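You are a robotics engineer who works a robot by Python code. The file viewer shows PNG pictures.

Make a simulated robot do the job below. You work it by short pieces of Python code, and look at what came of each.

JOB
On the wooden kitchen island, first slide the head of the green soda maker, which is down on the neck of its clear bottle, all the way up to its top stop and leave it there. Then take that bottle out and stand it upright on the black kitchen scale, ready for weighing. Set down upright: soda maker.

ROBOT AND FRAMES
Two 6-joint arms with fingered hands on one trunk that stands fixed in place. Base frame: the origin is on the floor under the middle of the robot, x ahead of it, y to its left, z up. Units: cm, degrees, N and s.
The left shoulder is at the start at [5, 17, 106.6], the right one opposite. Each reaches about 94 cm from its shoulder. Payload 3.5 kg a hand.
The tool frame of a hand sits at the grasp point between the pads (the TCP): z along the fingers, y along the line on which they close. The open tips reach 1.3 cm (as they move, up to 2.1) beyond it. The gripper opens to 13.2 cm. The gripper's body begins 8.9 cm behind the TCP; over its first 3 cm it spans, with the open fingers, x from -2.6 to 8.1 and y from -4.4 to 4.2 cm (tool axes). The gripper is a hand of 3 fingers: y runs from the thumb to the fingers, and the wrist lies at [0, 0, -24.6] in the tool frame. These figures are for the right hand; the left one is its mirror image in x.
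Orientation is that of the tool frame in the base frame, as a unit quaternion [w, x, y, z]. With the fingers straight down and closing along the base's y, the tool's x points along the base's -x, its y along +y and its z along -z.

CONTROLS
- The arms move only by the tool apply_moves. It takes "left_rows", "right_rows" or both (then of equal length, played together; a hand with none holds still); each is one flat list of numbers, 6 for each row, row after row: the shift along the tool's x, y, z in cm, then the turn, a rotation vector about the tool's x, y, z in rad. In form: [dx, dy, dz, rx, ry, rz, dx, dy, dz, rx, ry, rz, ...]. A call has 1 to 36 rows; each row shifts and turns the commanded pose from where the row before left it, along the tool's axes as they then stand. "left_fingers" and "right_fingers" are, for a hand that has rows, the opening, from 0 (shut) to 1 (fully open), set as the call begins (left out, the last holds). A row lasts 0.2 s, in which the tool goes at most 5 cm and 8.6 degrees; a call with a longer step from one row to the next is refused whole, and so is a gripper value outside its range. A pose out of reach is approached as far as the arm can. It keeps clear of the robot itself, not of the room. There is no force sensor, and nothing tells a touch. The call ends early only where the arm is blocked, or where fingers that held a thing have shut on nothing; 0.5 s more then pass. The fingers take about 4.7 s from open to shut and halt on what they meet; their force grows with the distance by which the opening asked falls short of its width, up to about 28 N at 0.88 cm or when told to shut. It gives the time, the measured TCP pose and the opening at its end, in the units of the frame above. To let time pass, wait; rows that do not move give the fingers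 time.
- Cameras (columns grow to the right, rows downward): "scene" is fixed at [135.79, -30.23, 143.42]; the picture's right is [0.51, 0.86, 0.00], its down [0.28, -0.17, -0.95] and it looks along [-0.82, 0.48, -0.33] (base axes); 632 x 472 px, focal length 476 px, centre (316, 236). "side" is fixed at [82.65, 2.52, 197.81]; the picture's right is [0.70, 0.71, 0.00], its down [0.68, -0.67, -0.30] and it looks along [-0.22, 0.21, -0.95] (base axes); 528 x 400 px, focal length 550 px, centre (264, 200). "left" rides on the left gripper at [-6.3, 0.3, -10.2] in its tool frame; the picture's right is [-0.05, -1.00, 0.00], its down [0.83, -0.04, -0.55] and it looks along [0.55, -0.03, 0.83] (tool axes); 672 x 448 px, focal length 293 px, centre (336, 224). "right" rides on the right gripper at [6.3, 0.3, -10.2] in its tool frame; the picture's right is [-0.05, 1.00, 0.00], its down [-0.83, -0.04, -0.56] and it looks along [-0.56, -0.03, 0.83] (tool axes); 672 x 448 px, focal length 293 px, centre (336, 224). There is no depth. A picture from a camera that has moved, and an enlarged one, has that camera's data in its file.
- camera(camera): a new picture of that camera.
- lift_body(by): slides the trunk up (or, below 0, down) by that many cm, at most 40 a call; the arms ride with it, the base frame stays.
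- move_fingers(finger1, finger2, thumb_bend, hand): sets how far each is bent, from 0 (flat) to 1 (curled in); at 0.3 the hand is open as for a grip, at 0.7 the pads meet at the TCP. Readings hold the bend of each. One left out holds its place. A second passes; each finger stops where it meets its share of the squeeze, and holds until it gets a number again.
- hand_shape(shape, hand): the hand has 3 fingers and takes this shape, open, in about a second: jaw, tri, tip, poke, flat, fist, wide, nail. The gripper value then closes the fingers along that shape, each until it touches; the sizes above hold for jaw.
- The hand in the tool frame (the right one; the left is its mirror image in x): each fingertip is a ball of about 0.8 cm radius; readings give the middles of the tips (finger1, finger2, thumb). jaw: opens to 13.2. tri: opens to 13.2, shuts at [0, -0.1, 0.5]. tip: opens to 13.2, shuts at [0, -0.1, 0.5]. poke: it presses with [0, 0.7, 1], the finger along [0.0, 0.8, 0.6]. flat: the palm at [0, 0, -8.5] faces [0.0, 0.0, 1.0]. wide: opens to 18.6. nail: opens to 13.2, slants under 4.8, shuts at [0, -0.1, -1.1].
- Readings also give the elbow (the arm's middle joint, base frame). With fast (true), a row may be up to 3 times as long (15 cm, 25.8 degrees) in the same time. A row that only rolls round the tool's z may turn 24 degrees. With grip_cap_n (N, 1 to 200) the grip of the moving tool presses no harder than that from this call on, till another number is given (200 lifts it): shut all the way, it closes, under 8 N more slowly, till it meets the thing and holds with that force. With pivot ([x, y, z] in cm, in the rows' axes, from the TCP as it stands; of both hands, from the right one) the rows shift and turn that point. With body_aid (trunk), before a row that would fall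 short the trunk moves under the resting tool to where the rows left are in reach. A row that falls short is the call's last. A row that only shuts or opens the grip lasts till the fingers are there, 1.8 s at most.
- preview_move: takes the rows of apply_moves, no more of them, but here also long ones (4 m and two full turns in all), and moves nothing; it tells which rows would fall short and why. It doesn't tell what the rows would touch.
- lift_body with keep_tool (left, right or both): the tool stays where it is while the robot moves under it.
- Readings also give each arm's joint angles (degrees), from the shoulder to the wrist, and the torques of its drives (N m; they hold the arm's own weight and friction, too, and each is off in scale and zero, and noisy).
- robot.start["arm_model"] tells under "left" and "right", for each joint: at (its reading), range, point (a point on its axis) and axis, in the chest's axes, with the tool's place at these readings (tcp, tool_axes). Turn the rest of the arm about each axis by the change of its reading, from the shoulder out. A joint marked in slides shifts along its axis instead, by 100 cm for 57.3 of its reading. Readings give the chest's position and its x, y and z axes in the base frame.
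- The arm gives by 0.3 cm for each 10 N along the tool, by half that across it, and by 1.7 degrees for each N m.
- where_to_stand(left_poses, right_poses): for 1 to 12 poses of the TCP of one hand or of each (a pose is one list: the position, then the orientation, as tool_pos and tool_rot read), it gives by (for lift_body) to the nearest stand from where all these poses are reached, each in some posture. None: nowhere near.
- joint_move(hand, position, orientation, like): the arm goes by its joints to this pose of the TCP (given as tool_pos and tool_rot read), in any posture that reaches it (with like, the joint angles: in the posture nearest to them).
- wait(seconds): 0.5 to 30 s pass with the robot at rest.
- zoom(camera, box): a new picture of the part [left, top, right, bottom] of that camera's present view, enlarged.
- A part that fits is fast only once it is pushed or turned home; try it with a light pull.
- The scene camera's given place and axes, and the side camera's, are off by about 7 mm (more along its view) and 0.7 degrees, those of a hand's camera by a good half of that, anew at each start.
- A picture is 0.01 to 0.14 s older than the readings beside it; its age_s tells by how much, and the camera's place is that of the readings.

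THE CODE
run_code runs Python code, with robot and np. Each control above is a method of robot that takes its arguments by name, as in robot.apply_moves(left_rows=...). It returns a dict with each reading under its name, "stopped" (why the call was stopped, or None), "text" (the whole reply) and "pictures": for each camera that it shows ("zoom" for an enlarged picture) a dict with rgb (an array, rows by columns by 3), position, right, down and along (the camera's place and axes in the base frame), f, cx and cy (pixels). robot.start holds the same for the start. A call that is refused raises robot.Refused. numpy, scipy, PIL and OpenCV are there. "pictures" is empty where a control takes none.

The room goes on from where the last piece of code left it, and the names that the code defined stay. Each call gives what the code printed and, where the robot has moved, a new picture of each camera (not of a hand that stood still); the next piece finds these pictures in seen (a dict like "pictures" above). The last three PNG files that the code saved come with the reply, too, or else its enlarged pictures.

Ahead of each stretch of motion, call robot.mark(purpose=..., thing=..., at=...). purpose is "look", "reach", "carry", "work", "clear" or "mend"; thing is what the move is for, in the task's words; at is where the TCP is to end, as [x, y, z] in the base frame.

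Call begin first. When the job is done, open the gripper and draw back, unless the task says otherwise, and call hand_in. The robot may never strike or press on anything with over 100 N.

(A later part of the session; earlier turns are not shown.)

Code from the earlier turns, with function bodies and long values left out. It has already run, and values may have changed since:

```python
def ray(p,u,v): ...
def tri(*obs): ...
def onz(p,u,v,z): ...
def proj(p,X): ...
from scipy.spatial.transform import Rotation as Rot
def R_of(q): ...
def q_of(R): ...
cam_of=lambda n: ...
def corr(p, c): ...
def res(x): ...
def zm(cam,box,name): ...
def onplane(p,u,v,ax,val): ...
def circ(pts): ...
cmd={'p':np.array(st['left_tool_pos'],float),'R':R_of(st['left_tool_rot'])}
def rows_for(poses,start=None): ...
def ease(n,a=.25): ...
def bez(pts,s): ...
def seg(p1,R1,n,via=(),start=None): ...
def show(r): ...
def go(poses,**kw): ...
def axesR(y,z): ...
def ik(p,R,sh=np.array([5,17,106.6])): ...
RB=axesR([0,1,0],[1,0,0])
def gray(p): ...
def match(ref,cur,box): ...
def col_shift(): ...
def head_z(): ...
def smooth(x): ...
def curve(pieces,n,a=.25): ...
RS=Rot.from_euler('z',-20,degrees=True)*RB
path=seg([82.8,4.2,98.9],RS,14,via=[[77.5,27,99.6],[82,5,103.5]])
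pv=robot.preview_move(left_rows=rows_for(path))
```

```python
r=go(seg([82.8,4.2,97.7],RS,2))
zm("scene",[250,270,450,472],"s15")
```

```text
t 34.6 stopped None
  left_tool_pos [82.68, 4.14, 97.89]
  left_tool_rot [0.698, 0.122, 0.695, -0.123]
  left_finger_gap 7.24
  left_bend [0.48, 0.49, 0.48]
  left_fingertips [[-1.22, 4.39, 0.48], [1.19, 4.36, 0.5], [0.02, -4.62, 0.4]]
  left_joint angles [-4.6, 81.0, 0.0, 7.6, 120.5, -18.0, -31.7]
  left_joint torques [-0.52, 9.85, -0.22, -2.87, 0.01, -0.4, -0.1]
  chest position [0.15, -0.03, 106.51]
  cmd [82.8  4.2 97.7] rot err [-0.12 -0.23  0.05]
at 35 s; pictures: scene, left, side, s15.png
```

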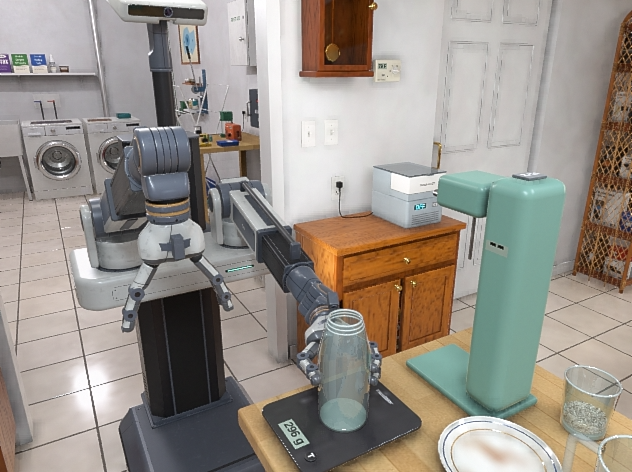

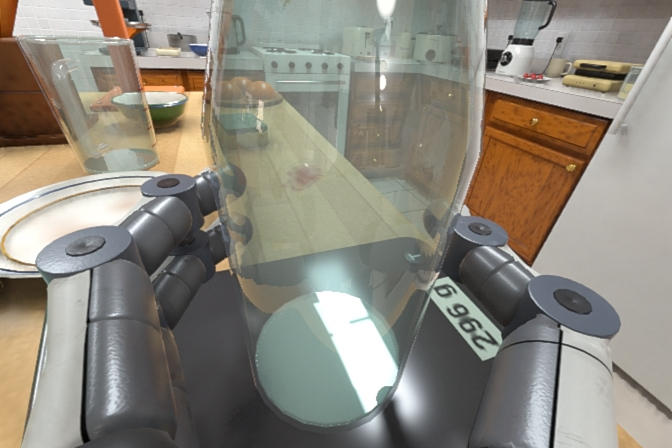

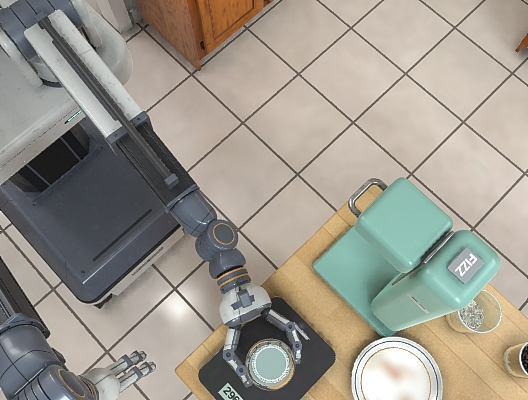

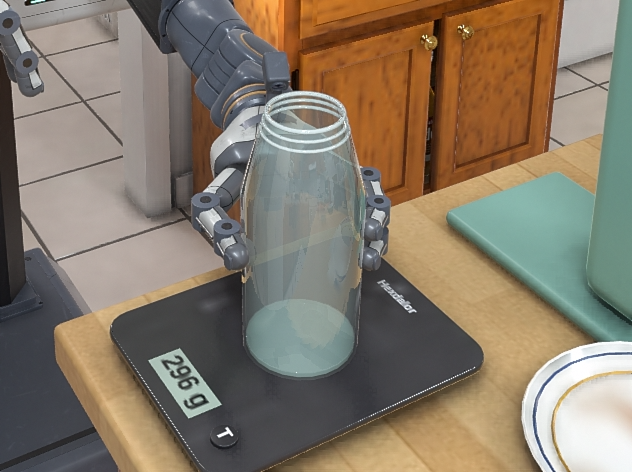

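```python
end=cmd['p']-12.5*RS.apply([0,0,1])+np.array([0,0,2.5])
robot.mark(purpose="clear", thing="clear bottle", at=[float(v) for v in end.round(1)])
r=go([(cmd['p'],cmd['R'])],left_fingers=0.9)
path=seg(end,RS,8)
pv=robot.preview_move(left_rows=rows_for(path));print(pv['text'])
if r['left_finger_gap']>10.5 and 'every row is in reach' in pv['text']:
    r=go(path,left_fingers=1.0)
col_shift();head_z()
zm("scene",[240,160,632,472],"s16")
zm("side",[160,170,528,400],"d16")
```

```text
t 36.1 stopped None
  left_tool_pos [82.77, 4.35, 97.7]
  left_tool_rot [0.698, 0.121, 0.695, -0.121]
  left_finger_gap 11.82
  left_bend [0.34, 0.34, 0.35]
  left_fingertips [[-1.16, 6.66, 0.53], [1.21, 6.72, 0.61], [0.01, -6.87, 0.39]]
  left_joint angles [-4.6, 80.9, 0.0, 7.6, 120.5, -18.0, -31.8]
  left_joint torques [-0.8, 12.47, -0.29, -3.21, 0.24, -0.83, -0.07]
  chest position [0.17, -0.03, 106.5]
  cmd [82.8  4.2 97.7] rot err [-0.04 -0.24  0.29]
every row is in reach
left fingertips at the last pose, as now bent (base frame): [[73.8, 14.6, 101.4], [73.8, 14.6, 99.0], [69.0, 1.9, 100.2]]
t 38.1 stopped None
  left_tool_pos [70.95, 8.41, 100.24]
  left_tool_rot [0.697, 0.123, 0.695, -0.123]
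  left_finger_gap 13.13
  left_bend [0.3, 0.3, 0.3]
  left_fingertips [[-1.27, 7.32, 0.53], [1.19, 7.42, 0.54], [0.04, -7.46, 0.36]]
  left_joint angles [-0.2, 81.6, 0.0, 0.6, 112.6, -21.5, -24.1]
  left_joint torques [-0.66, 10.02, -0.19, -2.58, 0.23, -0.76, -0.04]
  chest position [0.16, -0.02, 106.5]
  cmd [ 71.05   8.48 100.2 ] rot err [-0.03 -0.16 -0.04]
  column top shift [-0.02  0.  ] 1.0
  head shift [0.11 0.   3.43] 0.93
at 38 s; pictures: scene, left, side, s16.png, d16.png
```

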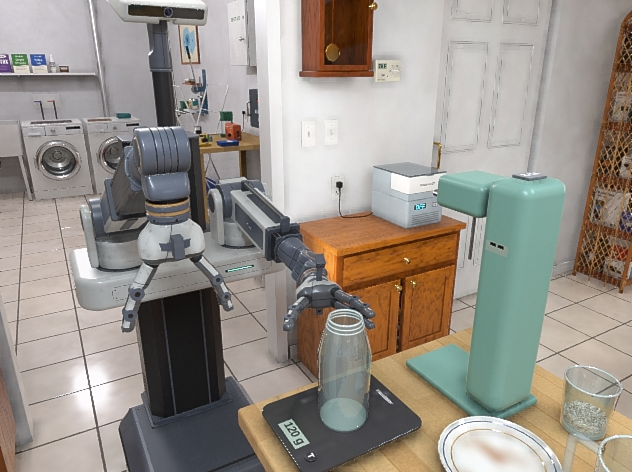

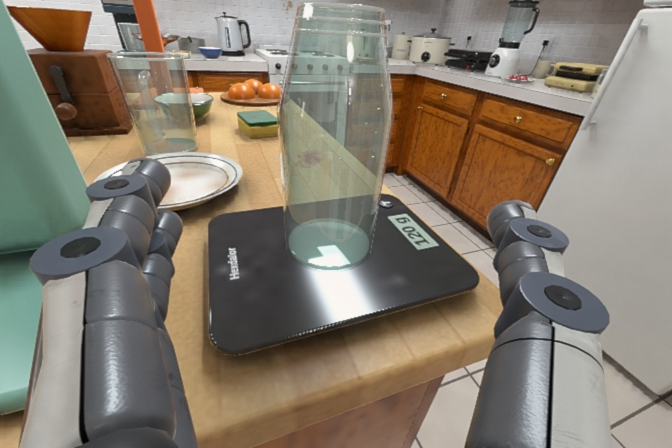

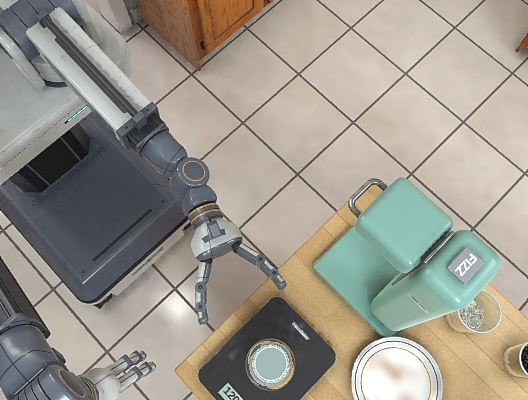

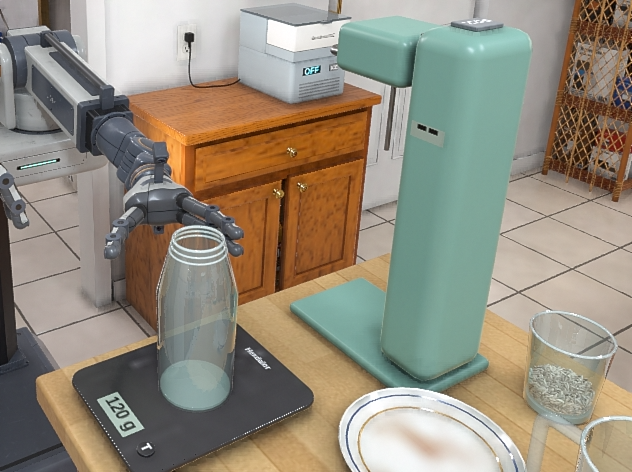

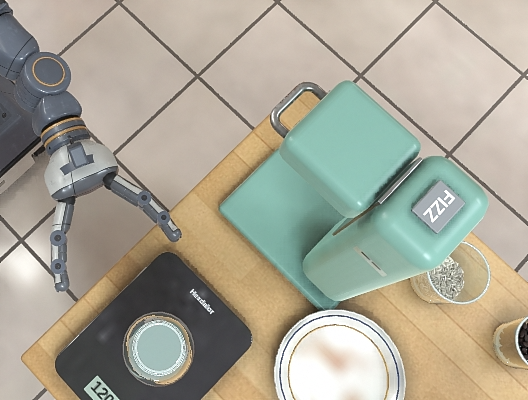

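Request:
hand_in()

```text
Handed in.
```

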